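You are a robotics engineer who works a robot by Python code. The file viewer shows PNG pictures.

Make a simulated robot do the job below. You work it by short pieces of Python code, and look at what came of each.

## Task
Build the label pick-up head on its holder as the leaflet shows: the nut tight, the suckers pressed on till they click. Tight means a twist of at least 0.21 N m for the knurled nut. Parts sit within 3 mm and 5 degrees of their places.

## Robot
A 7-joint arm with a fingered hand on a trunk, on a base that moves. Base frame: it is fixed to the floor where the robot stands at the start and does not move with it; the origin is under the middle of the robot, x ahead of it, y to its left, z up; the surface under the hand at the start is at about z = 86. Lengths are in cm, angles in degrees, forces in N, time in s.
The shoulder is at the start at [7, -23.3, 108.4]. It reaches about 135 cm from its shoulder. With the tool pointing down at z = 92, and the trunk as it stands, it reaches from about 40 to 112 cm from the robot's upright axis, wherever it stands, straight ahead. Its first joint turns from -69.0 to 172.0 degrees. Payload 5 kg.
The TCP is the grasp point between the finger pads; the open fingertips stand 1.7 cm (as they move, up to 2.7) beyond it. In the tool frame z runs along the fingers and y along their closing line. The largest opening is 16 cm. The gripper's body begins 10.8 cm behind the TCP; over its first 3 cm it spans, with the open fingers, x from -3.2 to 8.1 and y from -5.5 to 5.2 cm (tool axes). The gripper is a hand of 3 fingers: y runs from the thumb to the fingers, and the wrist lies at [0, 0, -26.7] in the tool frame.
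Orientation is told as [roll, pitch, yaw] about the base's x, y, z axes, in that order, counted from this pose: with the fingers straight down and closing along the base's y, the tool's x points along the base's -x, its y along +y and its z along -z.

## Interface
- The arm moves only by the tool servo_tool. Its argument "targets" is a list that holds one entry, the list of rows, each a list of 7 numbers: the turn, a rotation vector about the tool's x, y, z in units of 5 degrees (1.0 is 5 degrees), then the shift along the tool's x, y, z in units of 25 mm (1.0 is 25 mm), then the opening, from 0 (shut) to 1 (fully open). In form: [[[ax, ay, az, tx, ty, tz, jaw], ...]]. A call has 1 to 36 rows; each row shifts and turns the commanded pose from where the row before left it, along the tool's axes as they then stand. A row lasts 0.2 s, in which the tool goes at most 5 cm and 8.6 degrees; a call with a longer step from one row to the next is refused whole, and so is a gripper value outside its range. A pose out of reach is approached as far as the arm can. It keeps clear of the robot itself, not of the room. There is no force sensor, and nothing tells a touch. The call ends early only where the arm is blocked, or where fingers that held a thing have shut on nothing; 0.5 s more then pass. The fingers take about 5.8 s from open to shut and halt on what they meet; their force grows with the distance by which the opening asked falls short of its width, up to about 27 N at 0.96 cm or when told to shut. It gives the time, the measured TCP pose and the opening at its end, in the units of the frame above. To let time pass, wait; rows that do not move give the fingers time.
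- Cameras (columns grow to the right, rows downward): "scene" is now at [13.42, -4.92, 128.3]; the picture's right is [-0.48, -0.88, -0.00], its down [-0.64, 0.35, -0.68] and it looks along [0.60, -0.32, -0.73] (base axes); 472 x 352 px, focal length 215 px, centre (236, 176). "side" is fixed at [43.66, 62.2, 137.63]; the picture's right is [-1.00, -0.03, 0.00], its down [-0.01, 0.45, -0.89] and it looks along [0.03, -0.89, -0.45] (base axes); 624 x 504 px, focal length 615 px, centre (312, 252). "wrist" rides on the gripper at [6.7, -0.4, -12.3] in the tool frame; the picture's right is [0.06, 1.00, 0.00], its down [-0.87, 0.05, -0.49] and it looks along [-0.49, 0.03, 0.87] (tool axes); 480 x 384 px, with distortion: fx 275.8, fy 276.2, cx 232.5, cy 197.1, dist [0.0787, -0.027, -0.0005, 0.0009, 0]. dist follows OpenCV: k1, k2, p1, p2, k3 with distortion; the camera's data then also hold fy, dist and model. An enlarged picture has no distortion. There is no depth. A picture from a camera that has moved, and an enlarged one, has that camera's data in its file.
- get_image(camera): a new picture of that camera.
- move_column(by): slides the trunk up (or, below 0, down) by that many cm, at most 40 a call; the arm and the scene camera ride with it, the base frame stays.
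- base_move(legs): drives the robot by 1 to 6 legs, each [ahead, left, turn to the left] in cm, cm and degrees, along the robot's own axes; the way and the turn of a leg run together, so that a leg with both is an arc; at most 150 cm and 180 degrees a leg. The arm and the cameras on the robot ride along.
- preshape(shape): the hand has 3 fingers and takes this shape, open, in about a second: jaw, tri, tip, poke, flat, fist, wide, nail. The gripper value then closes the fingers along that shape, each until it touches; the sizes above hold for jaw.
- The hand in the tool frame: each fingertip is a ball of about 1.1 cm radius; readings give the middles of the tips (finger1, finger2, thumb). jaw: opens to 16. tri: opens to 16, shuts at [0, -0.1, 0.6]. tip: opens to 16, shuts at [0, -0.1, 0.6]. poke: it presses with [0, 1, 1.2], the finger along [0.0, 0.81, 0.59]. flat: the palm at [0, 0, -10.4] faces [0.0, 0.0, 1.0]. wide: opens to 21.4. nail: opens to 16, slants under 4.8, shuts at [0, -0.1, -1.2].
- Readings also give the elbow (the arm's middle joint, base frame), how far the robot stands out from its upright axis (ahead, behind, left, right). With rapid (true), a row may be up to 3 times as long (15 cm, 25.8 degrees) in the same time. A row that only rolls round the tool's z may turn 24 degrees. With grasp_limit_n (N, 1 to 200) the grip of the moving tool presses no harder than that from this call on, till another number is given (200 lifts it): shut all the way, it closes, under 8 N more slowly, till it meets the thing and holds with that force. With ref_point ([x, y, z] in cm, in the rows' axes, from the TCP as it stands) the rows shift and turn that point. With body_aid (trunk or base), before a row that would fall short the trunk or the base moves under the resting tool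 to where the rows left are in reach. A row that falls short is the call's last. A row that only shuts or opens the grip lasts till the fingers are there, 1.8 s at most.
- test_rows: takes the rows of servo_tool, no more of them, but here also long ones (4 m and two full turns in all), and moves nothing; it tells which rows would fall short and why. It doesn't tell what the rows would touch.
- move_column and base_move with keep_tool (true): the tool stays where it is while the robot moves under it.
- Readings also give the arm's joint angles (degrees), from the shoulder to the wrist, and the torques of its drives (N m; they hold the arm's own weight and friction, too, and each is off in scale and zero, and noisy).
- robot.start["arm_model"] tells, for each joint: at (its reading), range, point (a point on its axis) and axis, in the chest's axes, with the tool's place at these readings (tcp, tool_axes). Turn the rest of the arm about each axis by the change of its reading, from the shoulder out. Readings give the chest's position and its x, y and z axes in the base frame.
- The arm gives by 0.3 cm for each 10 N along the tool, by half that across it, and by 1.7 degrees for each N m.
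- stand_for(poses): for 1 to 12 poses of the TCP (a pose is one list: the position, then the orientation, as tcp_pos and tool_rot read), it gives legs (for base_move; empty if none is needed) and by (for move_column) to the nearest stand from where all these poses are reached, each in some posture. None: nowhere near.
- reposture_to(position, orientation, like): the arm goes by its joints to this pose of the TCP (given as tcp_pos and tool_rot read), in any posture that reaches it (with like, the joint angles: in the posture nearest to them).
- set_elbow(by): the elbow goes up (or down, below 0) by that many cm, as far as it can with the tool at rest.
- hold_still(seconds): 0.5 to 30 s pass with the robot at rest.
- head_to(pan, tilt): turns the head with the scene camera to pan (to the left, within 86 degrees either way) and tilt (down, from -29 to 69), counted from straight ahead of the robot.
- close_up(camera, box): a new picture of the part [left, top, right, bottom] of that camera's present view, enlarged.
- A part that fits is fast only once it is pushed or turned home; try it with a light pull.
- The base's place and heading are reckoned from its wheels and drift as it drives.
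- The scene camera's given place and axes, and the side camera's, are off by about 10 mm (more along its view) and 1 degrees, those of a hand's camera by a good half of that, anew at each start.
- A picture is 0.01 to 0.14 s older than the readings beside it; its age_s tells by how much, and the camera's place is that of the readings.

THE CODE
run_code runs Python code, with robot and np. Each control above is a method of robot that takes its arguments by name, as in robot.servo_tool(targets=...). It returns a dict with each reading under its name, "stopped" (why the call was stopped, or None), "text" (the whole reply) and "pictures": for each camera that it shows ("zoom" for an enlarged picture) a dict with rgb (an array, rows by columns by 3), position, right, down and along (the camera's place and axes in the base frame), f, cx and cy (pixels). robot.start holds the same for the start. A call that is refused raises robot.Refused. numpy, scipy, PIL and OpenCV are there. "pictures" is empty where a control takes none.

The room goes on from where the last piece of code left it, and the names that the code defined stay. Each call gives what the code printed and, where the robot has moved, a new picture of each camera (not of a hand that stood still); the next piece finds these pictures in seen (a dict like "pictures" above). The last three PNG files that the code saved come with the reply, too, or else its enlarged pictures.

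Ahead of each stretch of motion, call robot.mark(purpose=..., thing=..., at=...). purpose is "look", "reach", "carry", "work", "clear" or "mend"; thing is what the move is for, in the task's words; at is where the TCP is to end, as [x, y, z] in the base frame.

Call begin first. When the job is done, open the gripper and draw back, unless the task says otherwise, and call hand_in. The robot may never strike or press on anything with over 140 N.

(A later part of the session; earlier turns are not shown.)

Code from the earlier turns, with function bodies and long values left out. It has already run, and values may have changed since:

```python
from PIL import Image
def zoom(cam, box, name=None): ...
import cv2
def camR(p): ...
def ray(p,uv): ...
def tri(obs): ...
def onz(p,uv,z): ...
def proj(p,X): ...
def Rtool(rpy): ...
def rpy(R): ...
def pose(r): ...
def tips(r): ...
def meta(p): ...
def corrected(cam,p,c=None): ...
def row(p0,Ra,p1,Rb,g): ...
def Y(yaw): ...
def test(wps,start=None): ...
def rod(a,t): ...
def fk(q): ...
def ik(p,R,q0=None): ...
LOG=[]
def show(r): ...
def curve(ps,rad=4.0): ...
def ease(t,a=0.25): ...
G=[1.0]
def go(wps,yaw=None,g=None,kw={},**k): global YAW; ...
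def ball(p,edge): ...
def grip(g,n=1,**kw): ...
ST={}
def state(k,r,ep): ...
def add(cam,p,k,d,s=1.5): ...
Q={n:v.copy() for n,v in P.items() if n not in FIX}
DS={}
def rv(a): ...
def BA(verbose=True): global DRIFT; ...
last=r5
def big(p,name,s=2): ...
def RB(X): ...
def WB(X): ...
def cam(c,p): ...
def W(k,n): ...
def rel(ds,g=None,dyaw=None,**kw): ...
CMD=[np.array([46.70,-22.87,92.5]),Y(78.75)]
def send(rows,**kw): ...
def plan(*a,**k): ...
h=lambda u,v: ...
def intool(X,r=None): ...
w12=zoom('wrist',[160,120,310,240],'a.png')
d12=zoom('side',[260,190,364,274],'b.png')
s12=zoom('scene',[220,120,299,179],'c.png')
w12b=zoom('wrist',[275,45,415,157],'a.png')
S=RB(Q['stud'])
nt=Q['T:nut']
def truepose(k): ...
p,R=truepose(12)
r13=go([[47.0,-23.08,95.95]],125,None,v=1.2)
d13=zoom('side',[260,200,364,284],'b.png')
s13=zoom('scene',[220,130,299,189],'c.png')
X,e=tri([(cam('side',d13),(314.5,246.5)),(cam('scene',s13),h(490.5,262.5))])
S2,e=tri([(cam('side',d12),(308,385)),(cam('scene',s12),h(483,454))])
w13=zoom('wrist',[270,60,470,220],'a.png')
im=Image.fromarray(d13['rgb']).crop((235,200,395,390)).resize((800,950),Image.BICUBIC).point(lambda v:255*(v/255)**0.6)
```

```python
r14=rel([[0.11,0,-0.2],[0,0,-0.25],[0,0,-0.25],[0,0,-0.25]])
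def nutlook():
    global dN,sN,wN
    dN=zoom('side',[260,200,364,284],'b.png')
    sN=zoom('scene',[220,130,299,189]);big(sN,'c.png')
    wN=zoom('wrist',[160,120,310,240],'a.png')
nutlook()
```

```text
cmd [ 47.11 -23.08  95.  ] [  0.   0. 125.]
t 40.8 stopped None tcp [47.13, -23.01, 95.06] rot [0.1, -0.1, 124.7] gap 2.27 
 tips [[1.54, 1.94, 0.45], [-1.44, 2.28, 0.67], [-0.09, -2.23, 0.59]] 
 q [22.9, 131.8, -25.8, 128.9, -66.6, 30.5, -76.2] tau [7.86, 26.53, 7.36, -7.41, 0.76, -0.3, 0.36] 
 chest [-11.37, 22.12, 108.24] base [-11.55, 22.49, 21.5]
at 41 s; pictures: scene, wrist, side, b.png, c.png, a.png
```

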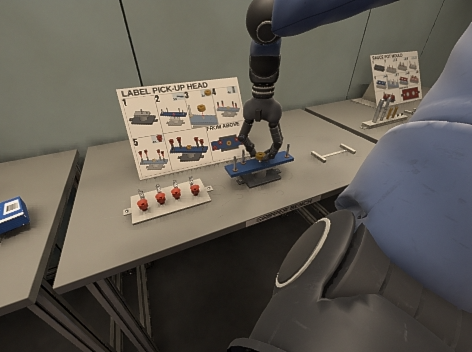

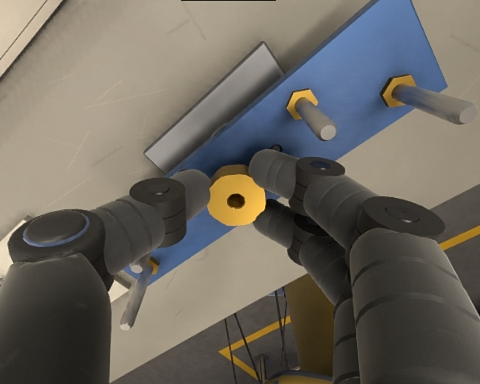

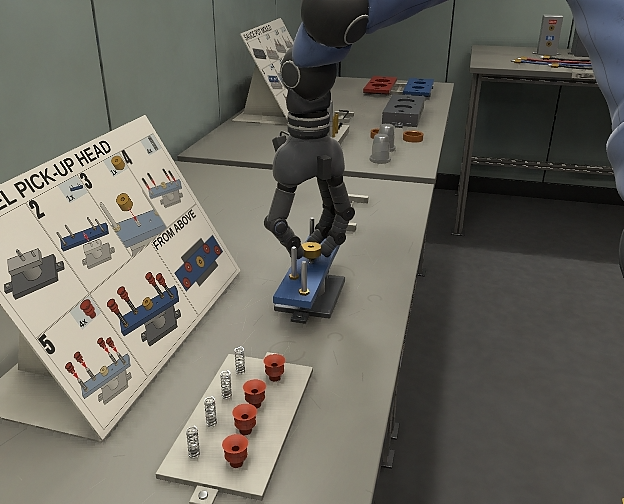

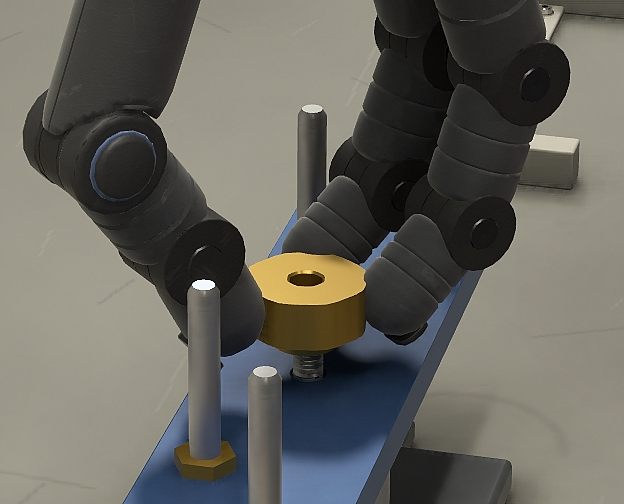

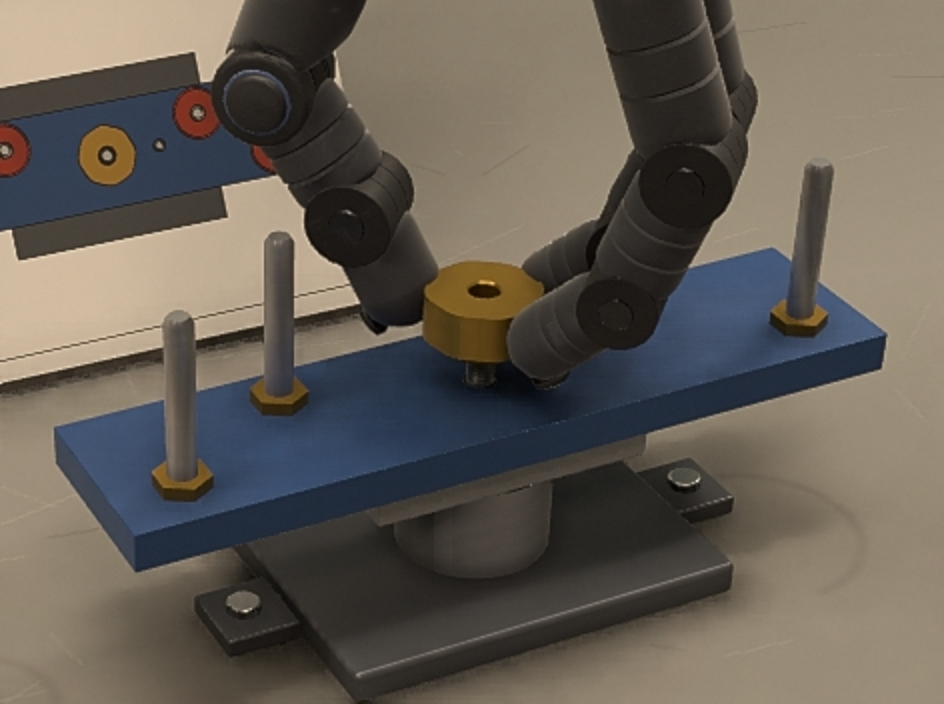

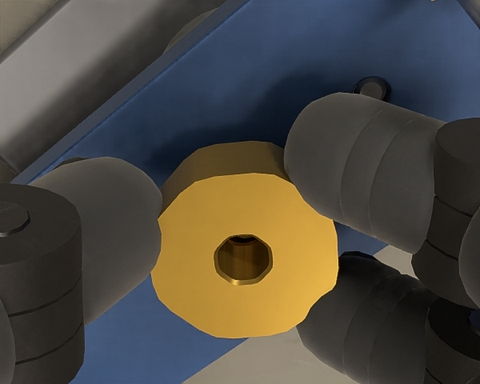

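```python
print(tri([(cam('side',dN),(306,278.5)),(cam('scene',sN),h(484.5,289))]))
r15=rel([[-0.04,0,-0.2],[0,0,-0.2]])
nutlook()
```

```text
(array([ 46.69, -23.  ,  95.02]), [0.019140332845197866, 0.01914033284522033])
cmd [ 47.07 -23.08  94.6 ] [  0.   0. 125.]
t 41.5 stopped None tcp [47.12, -23.03, 94.6] rot [0.1, -0.2, 124.7] gap 2.26 
 tips [[1.5, 1.78, 0.45], [-1.44, 2.28, 0.67], [-0.09, -2.23, 0.59]] 
 q [23.0, 131.5, -26.2, 129.0, -66.5, 30.0, -76.2] tau [7.79, 26.94, 7.31, -9.21, 0.47, -1.0, 0.41] 
 chest [-11.38, 22.14, 108.24] base [-11.55, 22.49, 21.5]
at 41 s; pictures: scene, wrist, side, b.png, c.png, a.png
```

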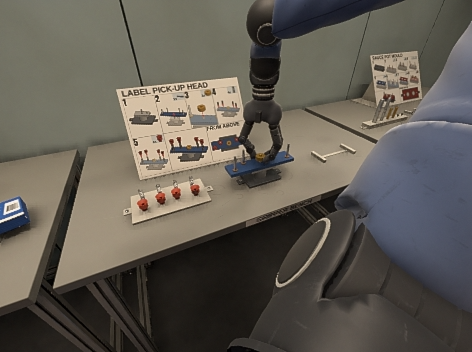

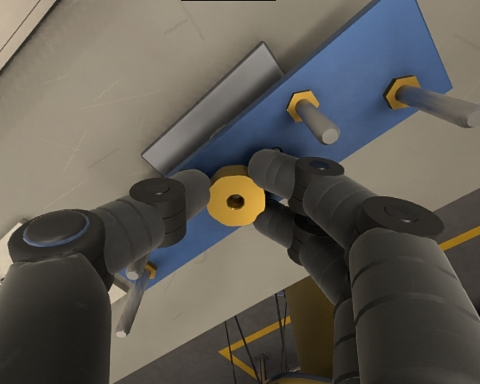

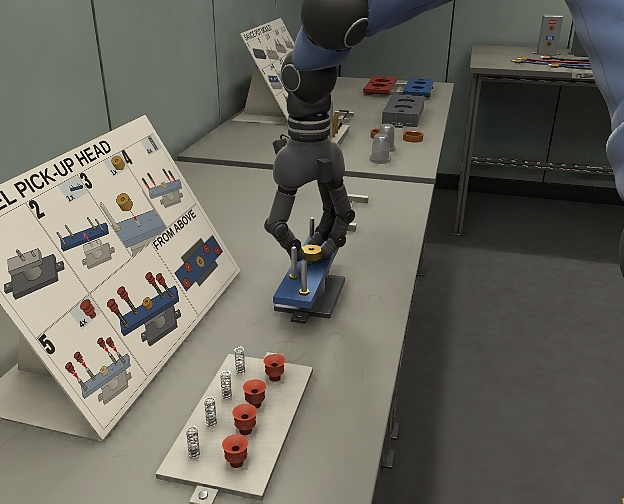

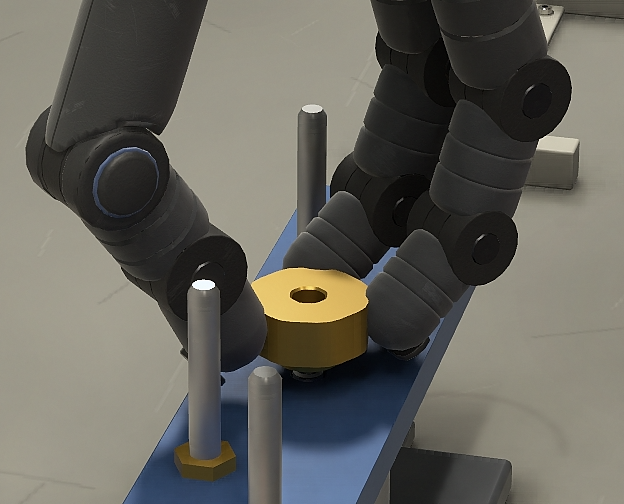

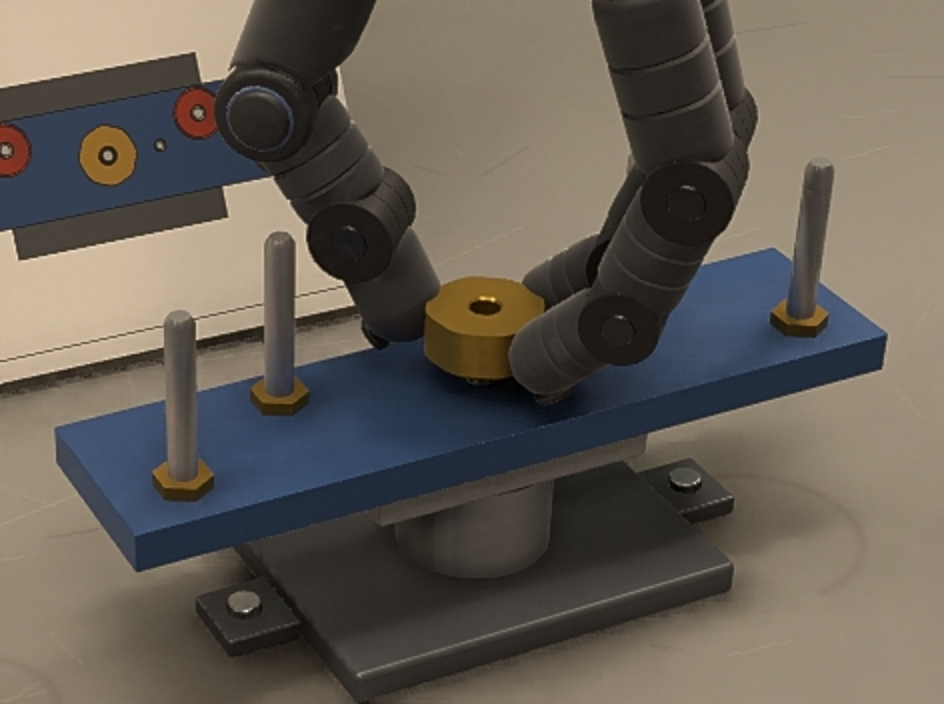

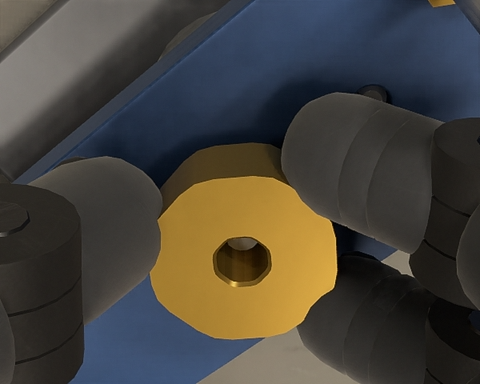

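```python
print(tri([(cam('side',dN),(308.5,295.5)),(cam('scene',sN),h(486,305.5))]))
robot.mark(purpose='work',thing='knurled nut',at=[46.7,-23.0,94.3])
rows=[[0,0,8.33/5,0,0,(0.05 if i<2 else 0.004)/2.5,G[0]] for i in range(12)]
r16=send(rows,ref_point=[-0.36,0.15,0]);show(r16);YAW=25
nutlook()
```

```text
(array([ 46.62, -23.02,  94.54]), [0.03107399931931122, 0.031073999319317692])
cmd [ 46.48 -23.16  94.46] [ 0.    0.   25.04]
t 44.4 stopped None tcp [46.52, -23.12, 94.58] rot [-0.3, 0.0, 24.7] gap 2.12 
 tips [[1.47, 1.76, 0.59], [-1.47, 2.24, 0.52], [0.03, -2.27, 0.51]] 
 q [24.6, 130.5, -26.3, 129.7, -68.3, 29.4, 23.9] tau [7.65, 23.43, 8.17, -5.86, 3.06, 0.63, 0.46] 
 chest [-11.35, 22.06, 108.26] base [-11.55, 22.49, 21.5]
at 44 s; pictures: scene, wrist, side, b.png, c.png, a.png
```

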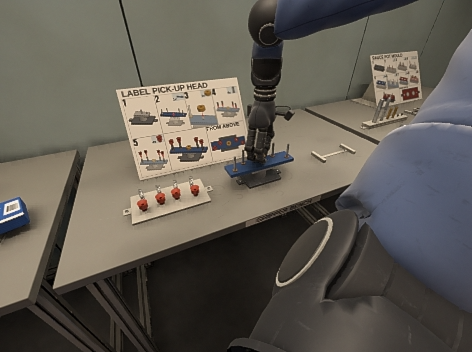

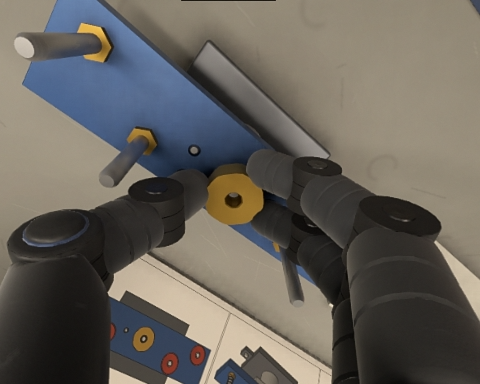

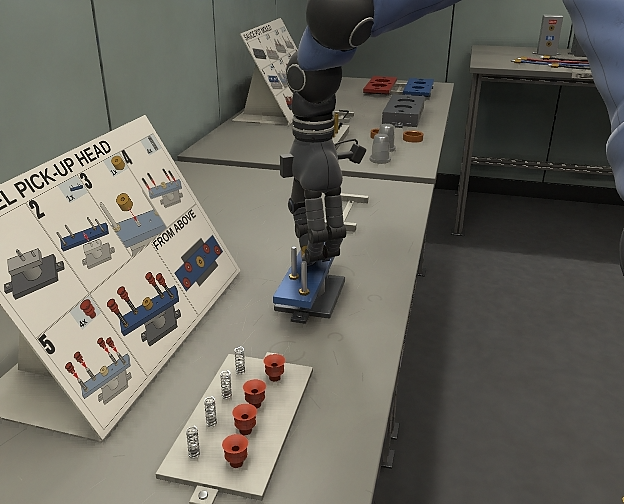

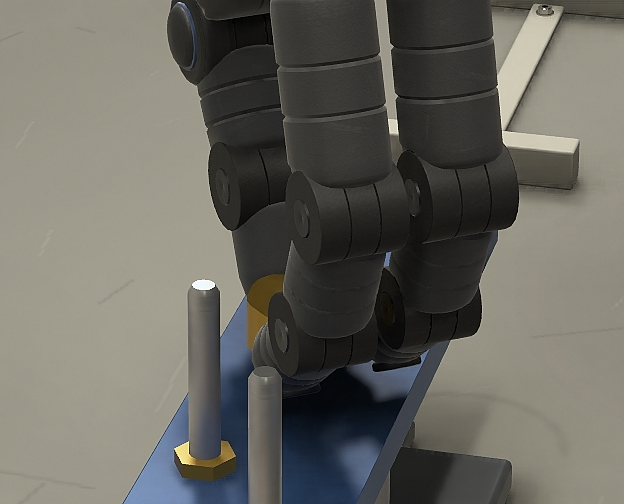

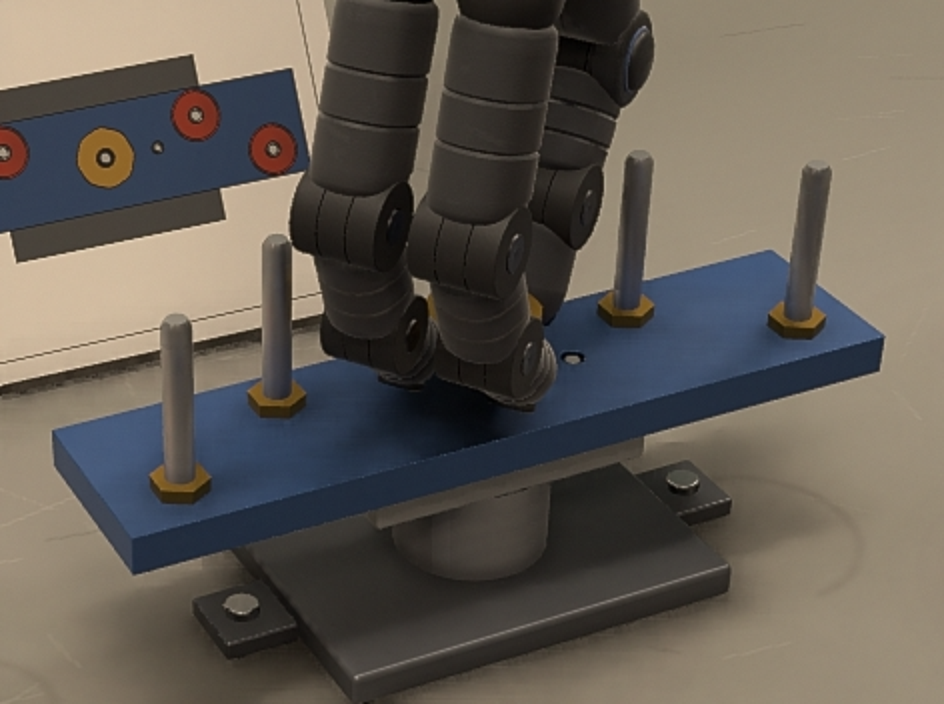

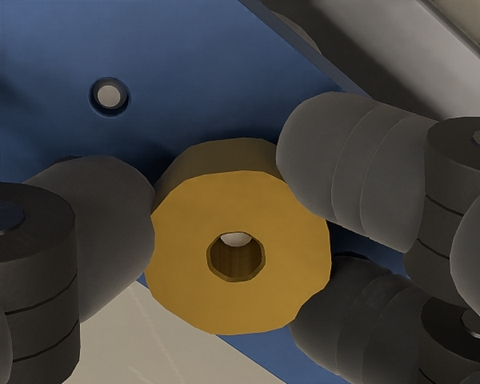

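```python
REF=np.array([0,0.15,0]);SC=np.array([46.63,-22.99])
def tcp_for(yaw,z): return np.r_[SC,z]-Y(yaw)@REF
grip(0.23)
r17=go([tcp_for(33,94.5)],33,None) if False else None
p,R=CMD
rows=[row(p,R,tcp_for(33,94.5),Y(33),G[0])]
# first row recentres; given about the nut's axis
c0=p+R@REF;rows[0][3:6]=list(map(float,R.T@(np.r_[SC,94.5]-c0)/2.5))
rows+=[[0,0,-a/5,0,0,0,G[0]] for a in (20,23,23,21,12)]
r17=send(rows,ref_point=list(map(float,REF)));show(r17);YAW=132
nutlook()
```

```text
cmd [ 46.48 -23.16  94.46] [ 0.    0.   25.04]
t 45.8 stopped None tcp [46.57, -23.02, 94.44] rot [0.0, -0.1, 25.1] gap 3.8 
 tips [[1.5, 2.9, 0.7], [-1.5, 2.8, 0.61], [0.05, -3.03, 0.54]] 
 q [24.7, 130.5, -26.3, 129.8, -68.1, 29.4, 23.8] tau [6.88, 25.31, 6.89, -6.79, 0.64, -0.19, 0.34] 
 chest [-11.31, 22.21, 108.29] base [-11.55, 22.49, 21.5]
cmd [ 46.74 -22.89  94.5 ] [  0.   0. 132.]
t 47.5 stopped None tcp [46.78, -22.93, 94.56] rot [0.0, 0.2, 132.1] gap 3.81 
 tips [[1.5, 2.9, 0.7], [-1.5, 2.8, 0.61], [0.05, -3.03, 0.54]] 
 q [22.6, 132.4, -26.5, 129.7, -65.0, 29.8, -82.8] tau [7.9, 24.88, 7.58, -7.92, 0.57, -0.28, 0.59] 
 chest [-11.3, 22.25, 108.32] base [-11.55, 22.49, 21.5]
at 48 s; pictures: scene, wrist, side, b.png, c.png, a.png
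```

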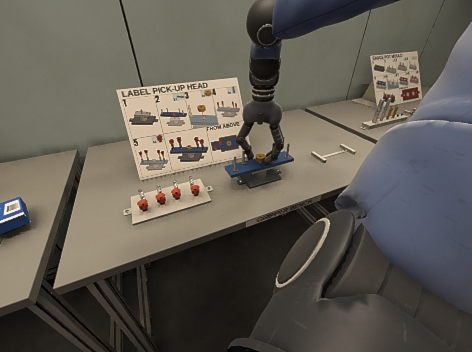

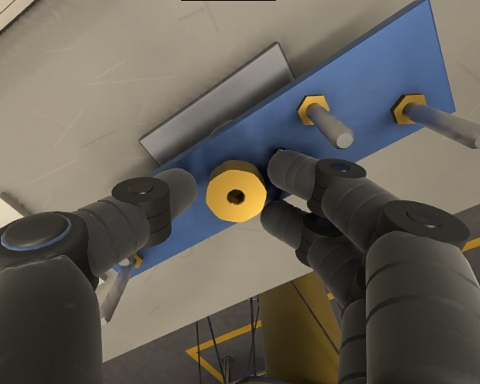

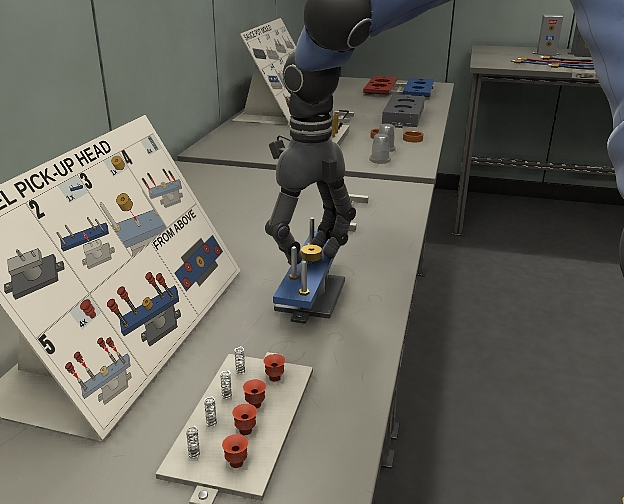

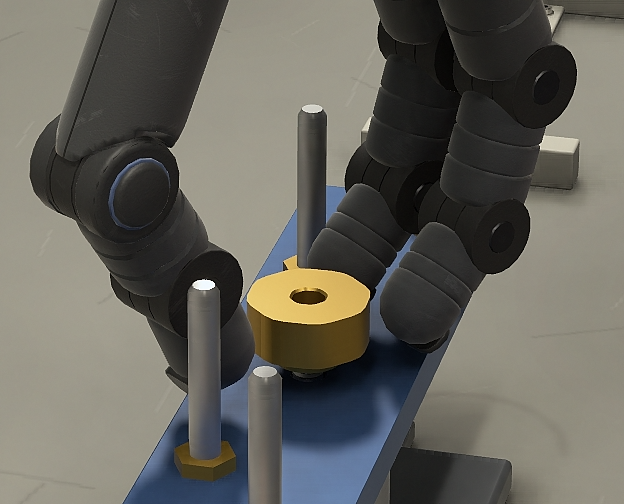

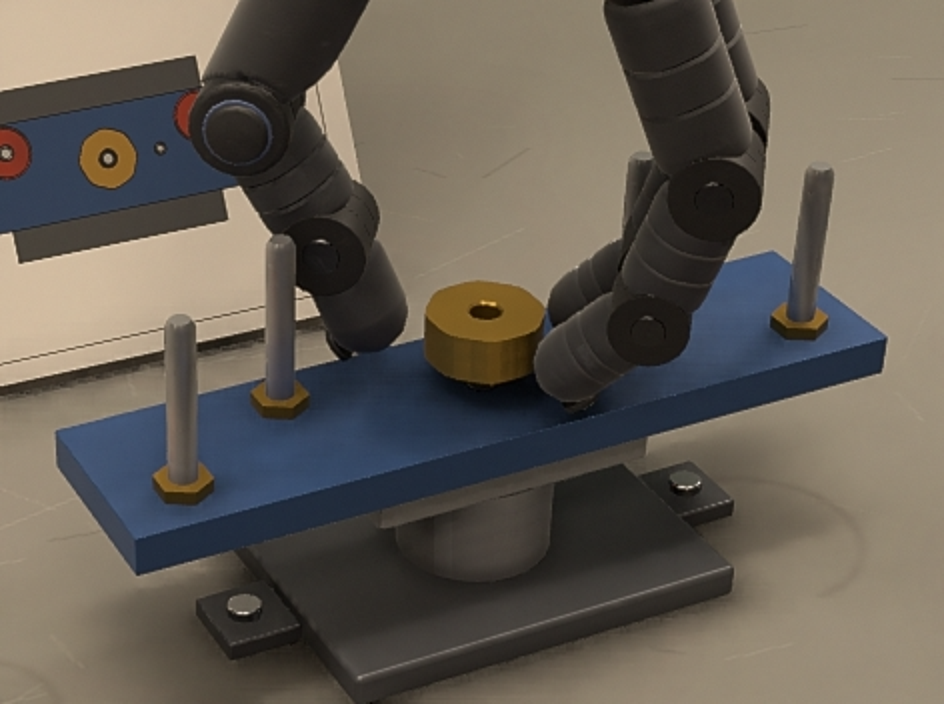

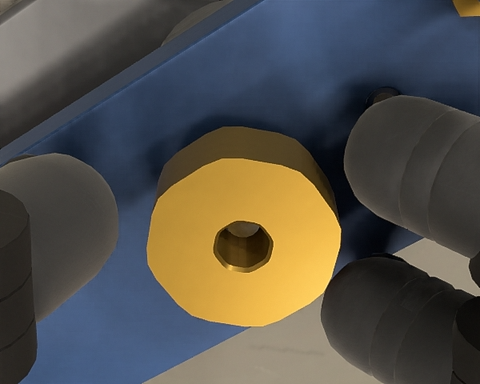

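```python
tmpl=cv2.cvtColor(dN['rgb'],cv2.COLOR_RGB2GRAY)[280:313,280:338].copy()
def nutv(p):
    g=cv2.cvtColor(p['rgb'],cv2.COLOR_RGB2GRAY)[265:345,270:348]
    m=cv2.matchTemplate(g,tmpl,cv2.TM_CCOEFF_NORMED);_,mx,_,(x,y)=cv2.minMaxLoc(m)
    a,b,c=m[y-1,x],m[y,x],m[y+1,x]
    return round(float(y+265-280+0.5*(a-c)/(a-2*b+c)),2),x+270-280,round(mx,2)
print(intool(onz(cam('wrist',wN),(243,247),94.5)))
RP=list(map(float,REF));NS=[1]
def fwd(lim=14,steps=(12,20,23,23,19,10)):
    r=send([[0,0,0,0,0,0,0.09]]+[[0,0,a/5,0,0,0,0.09] for a in steps],ref_point=RP,grasp_limit_n=lim);G[0]=0.09
    NS[0]+=1;print('stroke',NS[0],r['tcp_pos'],r['tool_rot'],'gap',r['finger_gap'],'tau',r['joint torques']);return r
def back(dz=0.037,dxy=(0,0)):
    g=0.225;d=CMD[1].T@np.array([dxy[0],dxy[1],-dz])/2.5
    r=send([[0,0,0,0,0,0,g],[0,0,-8/5,*map(float,d),g]]+[[0,0,-a/5,0,0,0,g] for a in (20,23,23,21,12)],ref_point=RP);G[0]=g
    print(' back',r['tcp_pos'],r['tool_rot'],'nut v',nutv(zoom('side',[260,200,364,284])));return r
r=fwd();wa=zoom('wrist',[160,120,310,240],'a.png')
r=back();wb=zoom('wrist',[160,120,310,240],'b.png')
```

```text
[-0.12  0.16  0.06]
cmd [ 46.69 -23.13  94.5 ] [ 0.  0. 25.]
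stroke 2 [46.62, -23.18, 94.53] [0.0, 0.2, 24.7] gap 2.24 tau [6.24, 24.94, 6.41, -6.88, 0.96, -0.29, 0.47]
cmd [ 46.74 -22.89  94.46] [  0.   0. 132.]
 back [46.67, -22.74, 94.6] [0.2, 0.1, 132.2] nut v (1.19, 0, 0.96)
at 53 s; pictures: scene, wrist, side, a.png, b.png
```

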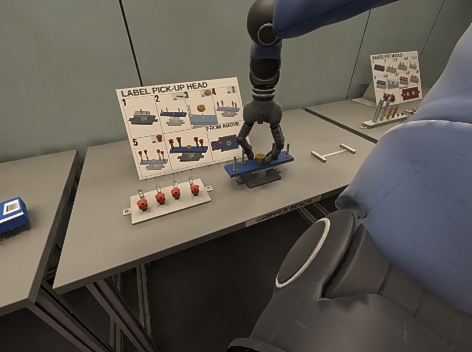

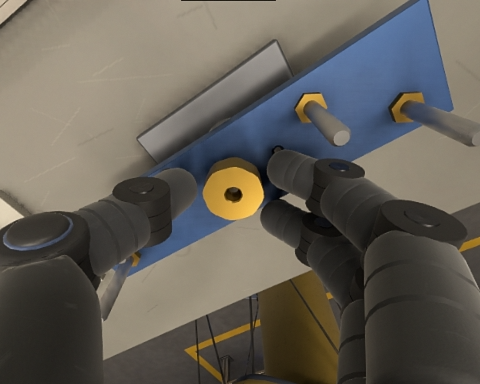

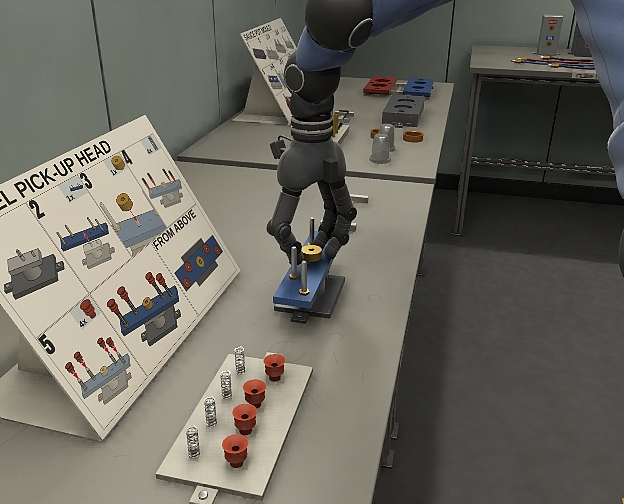

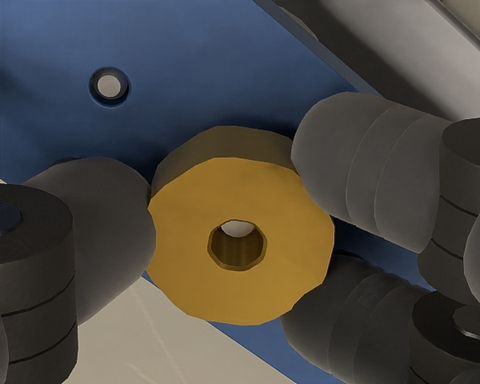

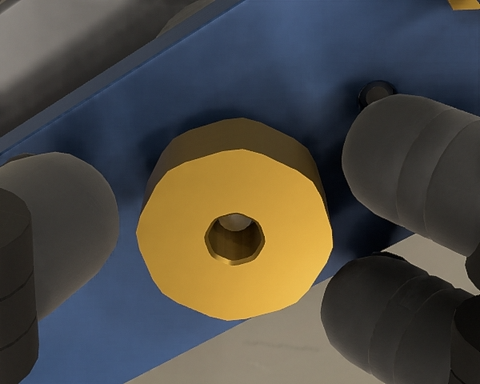

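```python
vprev=1.19
for i in range(6):
    r=fwd()
    if r['stopped'] or r['joint torques'][6]>0.66: print('torque up');break
    r=back(dz=0.04)
    v=nutv(zoom('side',[260,200,364,284]))[0]
    if r['stopped'] or v-vprev<0.75: print('slow');vprev=v;break
    vprev=v
nutlook()
```

```text
cmd [ 46.69 -23.13  94.46] [ 0.  0. 25.]
stroke 3 [46.68, -23.14, 94.43] [0.1, 0.0, 24.9] gap 2.3 tau [7.1, 26.36, 6.96, -6.48, -0.06, 0.42, 0.49]
cmd [ 46.74 -22.89  94.42] [  0.   0. 132.]
 back [46.88, -22.76, 94.45] [0.1, 0.1, 132.1] nut v (2.55, 0, 0.94)
cmd [ 46.69 -23.13  94.42] [ 0.  0. 25.]
stroke 4 [46.61, -23.11, 94.38] [0.1, 0.1, 25.0] gap 2.09 tau [5.79, 24.38, 7.04, -5.33, 1.24, 0.49, 0.41]
cmd [ 46.74 -22.89  94.38] [  0.   0. 132.]
 back [46.69, -22.79, 94.54] [0.1, -0.1, 131.9] nut v (3.84, 0, 0.98)
cmd [ 46.69 -23.13  94.38] [ 0.  0. 25.]
stroke 5 [46.77, -23.14, 94.4] [-0.4, -0.4, 24.8] gap 2.16 tau [5.72, 25.36, 7.54, -5.12, 0.88, 0.91, 0.29]
cmd [ 46.74 -22.89  94.34] [  0.   0. 132.]
 back [46.72, -22.82, 94.37] [0.2, -0.1, 132.4] nut v (5.02, 0, 0.97)
cmd [ 46.69 -23.13  94.34] [ 0.  0. 25.]
stroke 6 [46.63, -23.23, 94.41] [-0.2, -0.2, 24.9] gap 2.21 tau [6.59, 25.22, 7.9, -6.14, 0.99, 0.45, 0.38]
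cmd [ 46.74 -22.89  94.3 ] [  0.   0. 132.]
 back [46.76, -22.98, 94.37] [0.4, 0.1, 132.1] nut v (6.19, 0, 0.97)
cmd [ 46.69 -23.13  94.3 ] [ 0.  0. 25.]
stroke 7 [46.68, -23.26, 94.29] [0.1, 0.2, 24.6] gap 2.31 tau [7.5, 25.25, 7.73, -6.01, 1.42, 0.4, 0.3]
cmd [ 46.74 -22.89  94.26] [  0.   0. 132.]
 back [46.73, -22.78, 94.2] [0.1, -0.1, 132.4] nut v (7.56, 0, 0.95)
cmd [ 46.69 -23.13  94.26] [ 0.  0. 25.]
stroke 8 [46.76, -22.99, 94.19] [0.0, 0.0, 24.8] gap 2.28 tau [7.53, 26.44, 8.87, -7.66, 0.87, 0.23, 0.37]
cmd [ 46.74 -22.89  94.22] [  0.   0. 132.]
 back [46.67, -22.88, 94.34] [0.3, 0.0, 132.1] nut v (8.82, 0, 0.96)
at 85 s; pictures: scene, wrist, side, b.png, c.png, a.png
```

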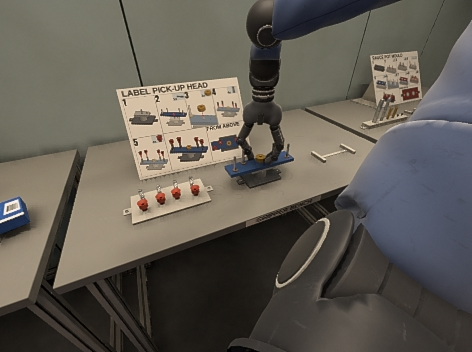

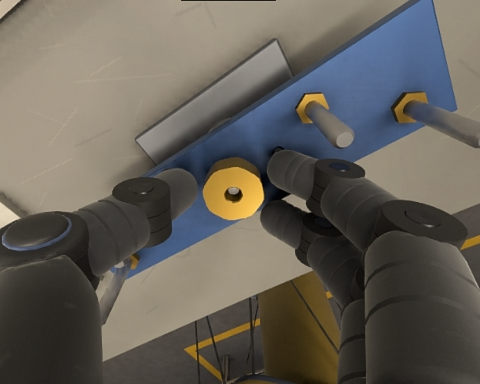

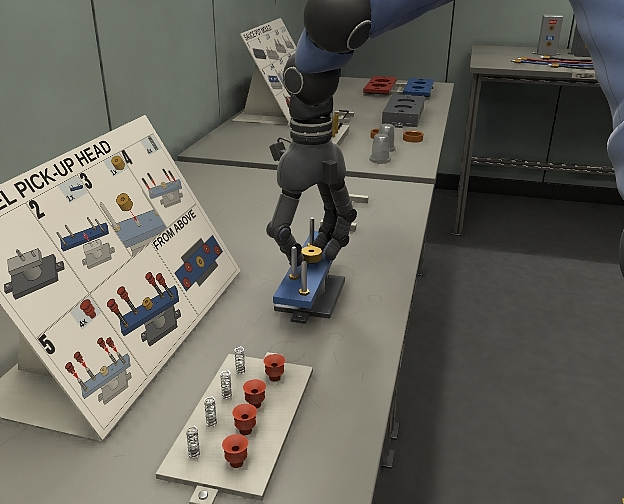

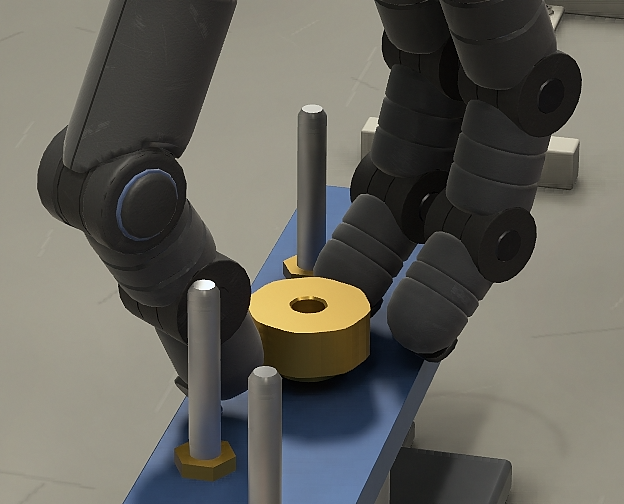

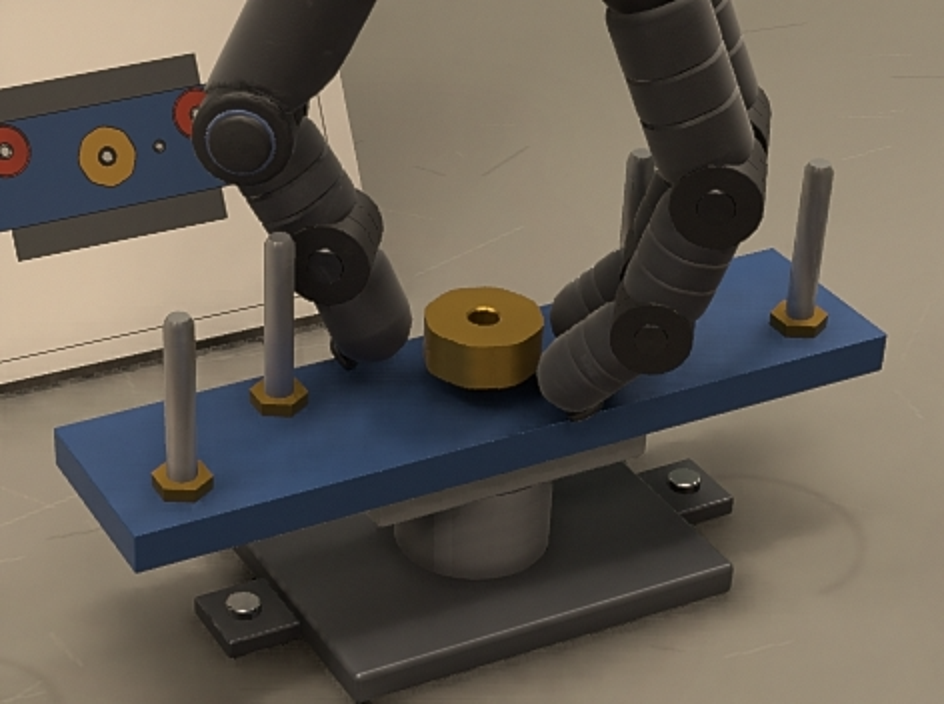

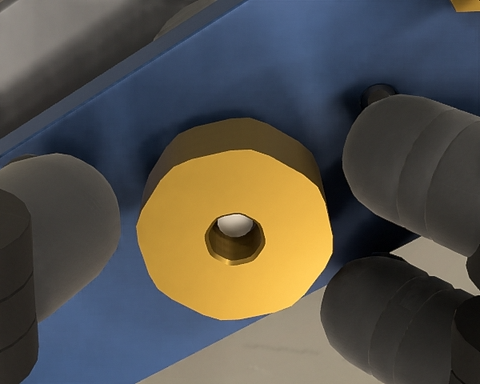

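```python
def taus(n=8):
    T=[robot.get_image(camera='wrist').get('joint torques') for _ in range(n)]
    if T[0] is None: return None
    T=np.array(T);return T.mean(0),T.std(0)
print(taus())
for i in range(6):
    r=fwd()
    t=taus();print(t)
    t7=r['joint torques'][6] if t is None else t[0][6]
    if r['stopped'] or t7>0.58: print('torque up');break
    r=back(dz=0.03)
    v=nutv(zoom('side',[260,200,364,284]))[0]
    if r['stopped'] or v-vprev<0.8: print('slow');vprev=v;break
    vprev=v
nutlook()
```

```text
None
cmd [ 46.69 -23.13  94.22] [ 0.  0. 25.]
stroke 9 [46.71, -23.09, 94.25] [0.2, -0.2, 24.9] gap 2.27 tau [5.94, 25.71, 7.16, -6.04, -0.5, 0.35, 0.43]
None
cmd [ 46.74 -22.89  94.19] [  0.   0. 132.]
 back [46.82, -22.89, 94.23] [0.1, 0.1, 132.2] nut v (10.03, 0, 0.99)
cmd [ 46.69 -23.13  94.19] [ 0.  0. 25.]
stroke 10 [46.69, -23.02, 94.21] [-0.1, -0.2, 24.6] gap 2.36 tau [8.03, 25.25, 8.07, -6.4, 1.23, 1.02, 0.37]
None
cmd [ 46.74 -22.89  94.16] [  0.   0. 132.]
 back [46.78, -22.72, 94.26] [-0.1, -0.1, 132.1] nut v (11.23, 0, 0.96)
cmd [ 46.69 -23.13  94.16] [ 0.  0. 25.]
stroke 11 [46.82, -23.14, 94.11] [-0.1, -0.3, 24.9] gap 2.21 tau [5.84, 26.07, 6.82, -6.24, -0.59, 0.47, 0.36]
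None
cmd [ 46.74 -22.89  94.13] [  0.   0. 132.]
 back [46.77, -22.8, 94.13] [-0.1, 0.0, 132.2] nut v (12.56, 0, 0.94)
cmd [ 46.69 -23.13  94.13] [ 0.  0. 25.]
stroke 12 [46.58, -23.11, 94.19] [0.0, -0.2, 25.0] gap 2.39 tau [6.41, 25.84, 7.48, -6.14, 0.46, 0.18, 0.2]
None
cmd [ 46.74 -22.89  94.1 ] [  0.   0. 132.]
 back [46.68, -22.89, 94.26] [0.0, -0.1, 132.1] nut v (13.87, 0, 0.98)
cmd [ 46.69 -23.13  94.1 ] [ 0.  0. 25.]
stroke 13 [46.74, -23.15, 94.21] [0.1, -0.2, 25.0] gap 2.37 tau [6.81, 24.9, 7.11, -5.91, 0.84, 0.31, 0.4]
None
cmd [ 46.74 -22.89  94.07] [  0.   0. 132.]
 back [46.88, -22.9, 94.19] [0.2, -0.1, 132.3] nut v (15.05, 0, 0.98)
cmd [ 46.69 -23.13  94.07] [ 0.  0. 25.]
stroke 14 [46.65, -23.18, 94.01] [0.0, -0.2, 25.0] gap 2.27 tau [6.47, 25.55, 7.74, -6.29, 0.9, 0.46, 0.41]
None
cmd [ 46.74 -22.89  94.04] [  0.   0. 132.]
 back [46.63, -22.81, 94.15] [-0.2, -0.1, 132.2] nut v (16.05, 0, 0.97)
at 118 s; pictures: scene, wrist, side, b.png, c.png, a.png
```

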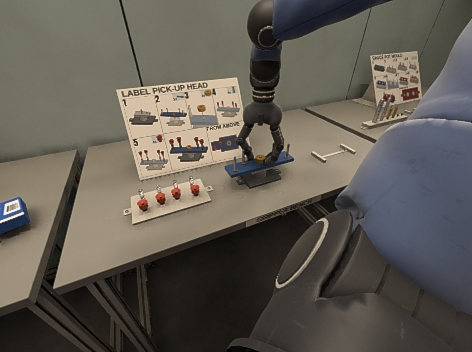

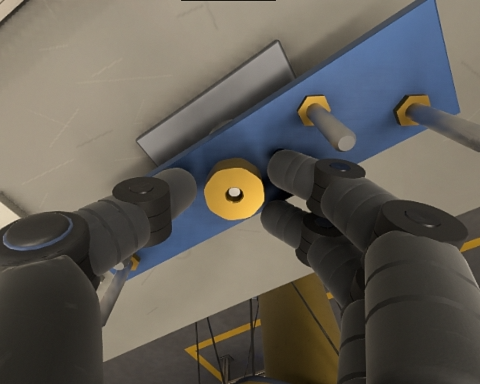

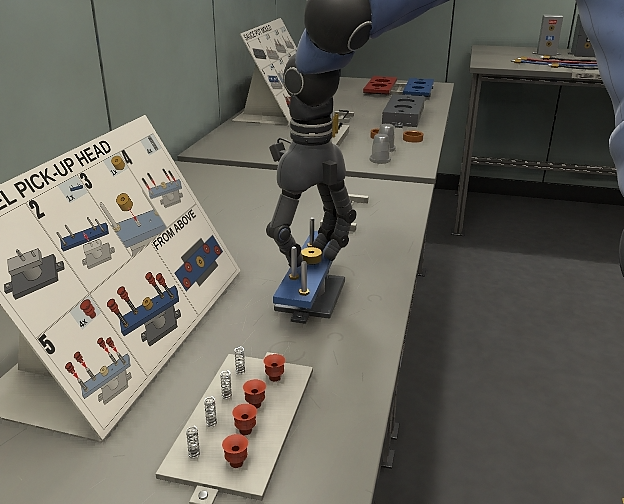

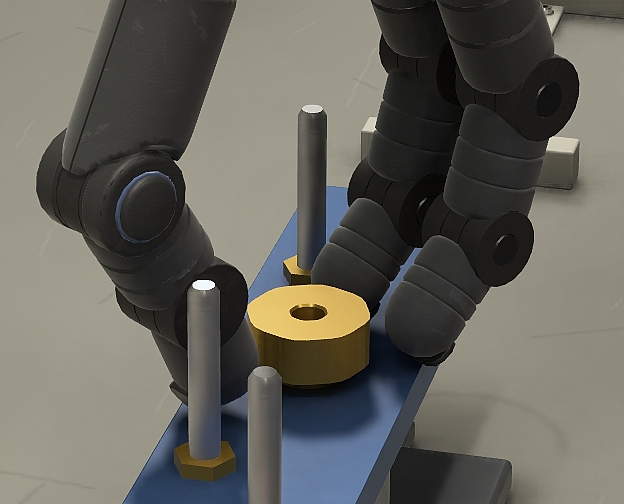

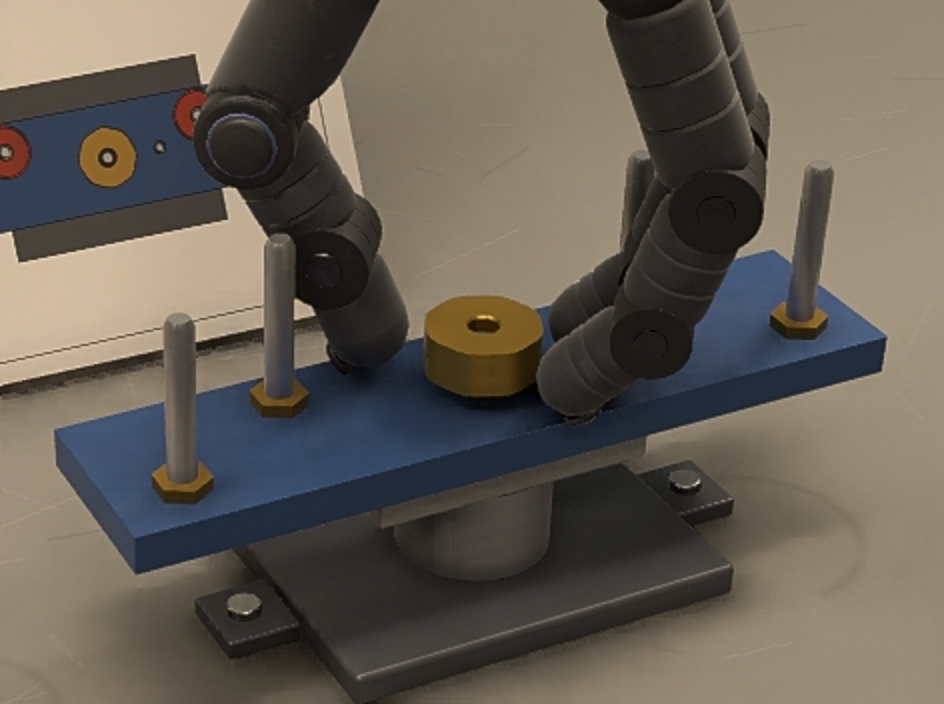

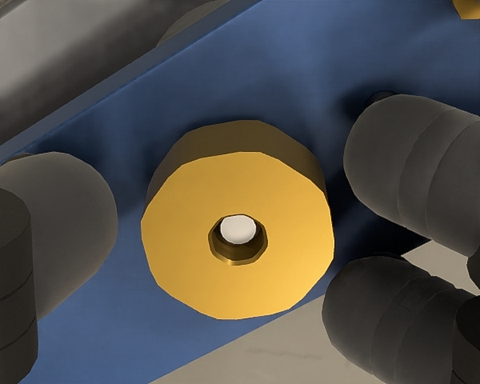

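```python
from scipy.ndimage import map_coordinates, gaussian_filter
from scipy.optimize import minimize
def toolcam(p,r=None):
    q=cam('wrist',p);t,R=pose(last if r is None else r)
    q['position']=R.T@(q['position']-t)
    for a in ('right','down','along'): q[a]=R.T@q[a]
    return q
def projs(q,X):
    c=(X-q['position'])@camR(q);return np.stack([q['cx']+q['f']*c[:,0]/c[:,2],q['cy']+q['f']*c[:,1]/c[:,2]],1)
def nutfit(p):
    q=toolcam(p);im=p['rgb'].astype(float);I=gaussian_filter(im[...,0]-im[...,2],1.0)
    t=np.linspace(-0.24,0.24,7);k=np.arange(12)*30.
    def score(x):
        a=np.radians(k+x[3]*20)[:,None];n=np.stack([np.cos(a)+0*t,np.sin(a)+0*t],-1).reshape(-1,2);tt=np.stack([-np.sin(a)*t,np.cos(a)*t],-1).reshape(-1,2)
        s=0
        for rr,sg in ((1.49,1),(1.55,-1)):
            X=np.c_[x[:2]+rr*(n+tt),np.full(len(n),x[2])];u=projs(q,X);s=s+sg*map_coordinates(I,[u[:,1],u[:,0]],order=1)
        return -s.mean()
    c=sorted([(score(np.array([x,y,z,a])),x,y,z,a) for x in np.arange(-.35,.36,.05) for y in np.arange(-.15,.4,.05) for z in (0.0,0.15) for a in (0,.375,.75,1.125)])[:4]
    b=min([minimize(score,np.array(cc[1:]),method='Nelder-Mead',options=dict(initial_simplex=np.array(cc[1:])+np.vstack([np.zeros(4),np.diag([.03,.03,.1,.2])]))) for cc in c],key=lambda s:s.fun)
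    at=(b.x[3]*20)%30
    return dict(c=b.x[:3].round(2),tool_angle=round(at,1),world_cw=round((at-last['tool_rot'][2])%30,1),score=round(-b.fun,1))
print(nutfit(wN))
r=grip(0.05,grasp_limit_n=22);print(nutfit(zoom('wrist',[160,120,310,240],'a.png')))
def turn(steps):
    r=send([[0,0,a/5,0,0,0,G[0]] for a in steps],ref_point=RP);print(r['tool_rot'],r['finger_gap'],r['fingertips'],r['joint torques']);print(nutfit(zoom('wrist',[160,120,310,240],'b.png')));return r
r=turn([8,12,12,8])
```

```text
{'c': array([ 0.46,  0.04, -0.38]), 'tool_angle': np.float64(20.7), 'world_cw': np.float64(8.5), 'score': np.float64(92.0)}
cmd [ 46.74 -22.89  94.04] [  0.   0. 132.]
t 119.0 stopped None tcp [46.8, -22.78, 94.07] rot [-0.1, -0.1, 132.1] gap 2.23 
 tips [[1.55, 2.07, 0.57], [-1.55, 2.09, 0.6], [-0.04, -2.28, 0.39]] 
 q [21.5, 133.8, -27.5, 129.9, -62.3, 30.0, -82.4] tau [7.01, 26.07, 5.8, -8.05, -0.25, -0.38, 0.42] 
 chest [-11.23, 22.19, 108.28] base [-11.55, 22.49, 21.5]
{'c': array([ 0.28,  0.15, -0.45]), 'tool_angle': np.float64(20.2), 'world_cw': np.float64(8.1), 'score': np.float64(57.8)}
cmd [ 46.78 -22.98  94.04] [ 0.  0. 92.]
[-0.2, 0.0, 92.6] 2.28 [[1.57, 1.96, 0.62], [-1.46, 1.97, 0.46], [-0.04, -2.28, 0.39]] [5.58, 26.96, 5.89, -6.39, -1.18, 0.42, 0.61]
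{'c': array([ 0.37,  0.13, -0.58]), 'tool_angle': np.float64(23.6), 'world_cw': np.float64(21.0), 'score': np.float64(58.6)}
at 120 s; pictures: scene, wrist, side, a.png, b.png
```

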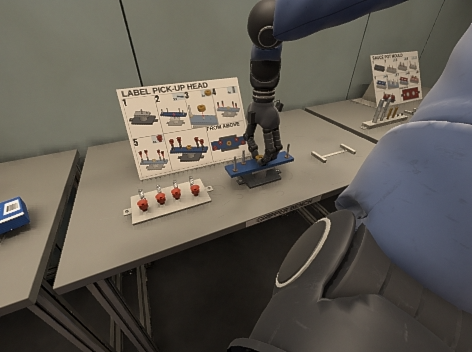

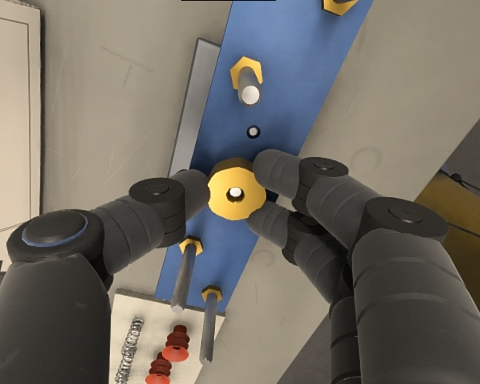

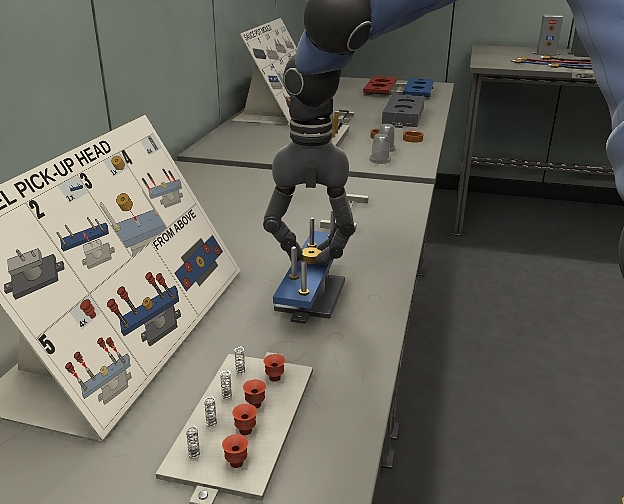

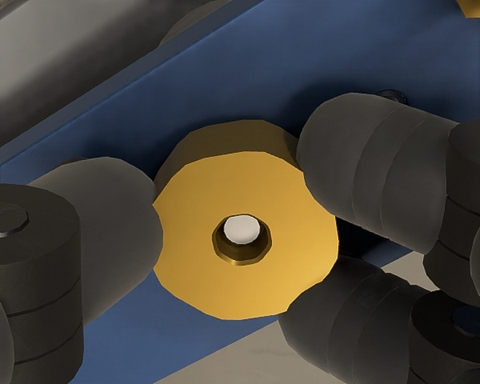

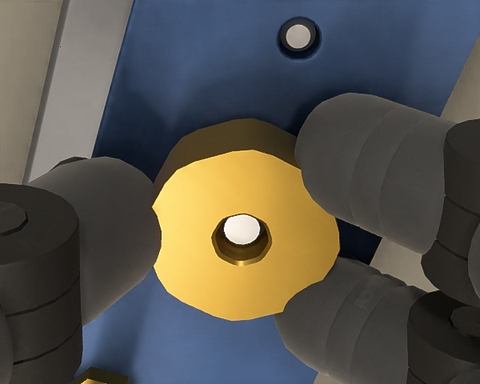

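```python
r=send([[0,0,0,0,0,0,0.0]]+[[0,0,a/5,0,0,0,0.0] for a in (5,7,7,3)],ref_point=RP,grasp_limit_n=200);G[0]=0.0;show(r)
print(nutfit(zoom('wrist',[160,120,310,240],'b.png')))
r=robot.hold_still(seconds=0.5);print(r['joint torques'],r['tool_rot'])
print([ (l['tool_rot'][2],l['joint torques'][6]) for l in LOG[-34:]])
```

```text
cmd [ 46.77 -23.04  94.04] [ 0.  0. 70.]
t 121.6 stopped None tcp [46.76, -23.33, 94.09] rot [-0.3, 0.1, 70.6] gap 2.22 
 tips [[1.61, 1.73, 0.43], [-1.51, 2.2, 0.59], [-0.04, -2.28, 0.39]] 
 q [23.8, 130.9, -26.7, 129.7, -66.9, 29.0, -21.6] tau [7.11, 23.39, 8.52, -4.21, 2.77, 1.66, 0.67] 
 chest [-11.28, 22.01, 108.26] base [-11.56, 22.48, 21.4]
{'c': array([ 0.01,  0.19, -0.53]), 'tool_angle': np.float64(27.6), 'world_cw': np.float64(17.0), 'score': np.float64(61.2)}
[7.44, 23.78, 8.67, -3.91, 3.08, 1.8, 0.71] [-0.3, 0.1, 70.7]
[(124.7, 0.36), (124.7, 0.41), (24.7, 0.46), (25.1, 0.34), (132.1, 0.59), (24.7, 0.47), (132.2, 0.38), (24.9, 0.49), (132.1, 0.35), (25.0, 0.41), (131.9, 0.31), (24.8, 0.29), (132.4, 0.4), (24.9, 0.38), (132.1, 0.46), (24.6, 0.3), (132.4, 0.48), (24.8, 0.37), (132.1, 0.39), (24.9, 0.43), (132.2, 0.45), (24.6, 0.37), (132.1, 0.41), (24.9, 0.36), (132.2, 0.34), (25.0, 0.2), (132.1, 0.33), (25.0, 0.4), (132.3, 0.32), (25.0, 0.41), (132.2, 0.44), (132.1, 0.42), (92.6, 0.61), (70.6, 0.67)]
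at 122 s; pictures: scene, wrist, side, b.png
```

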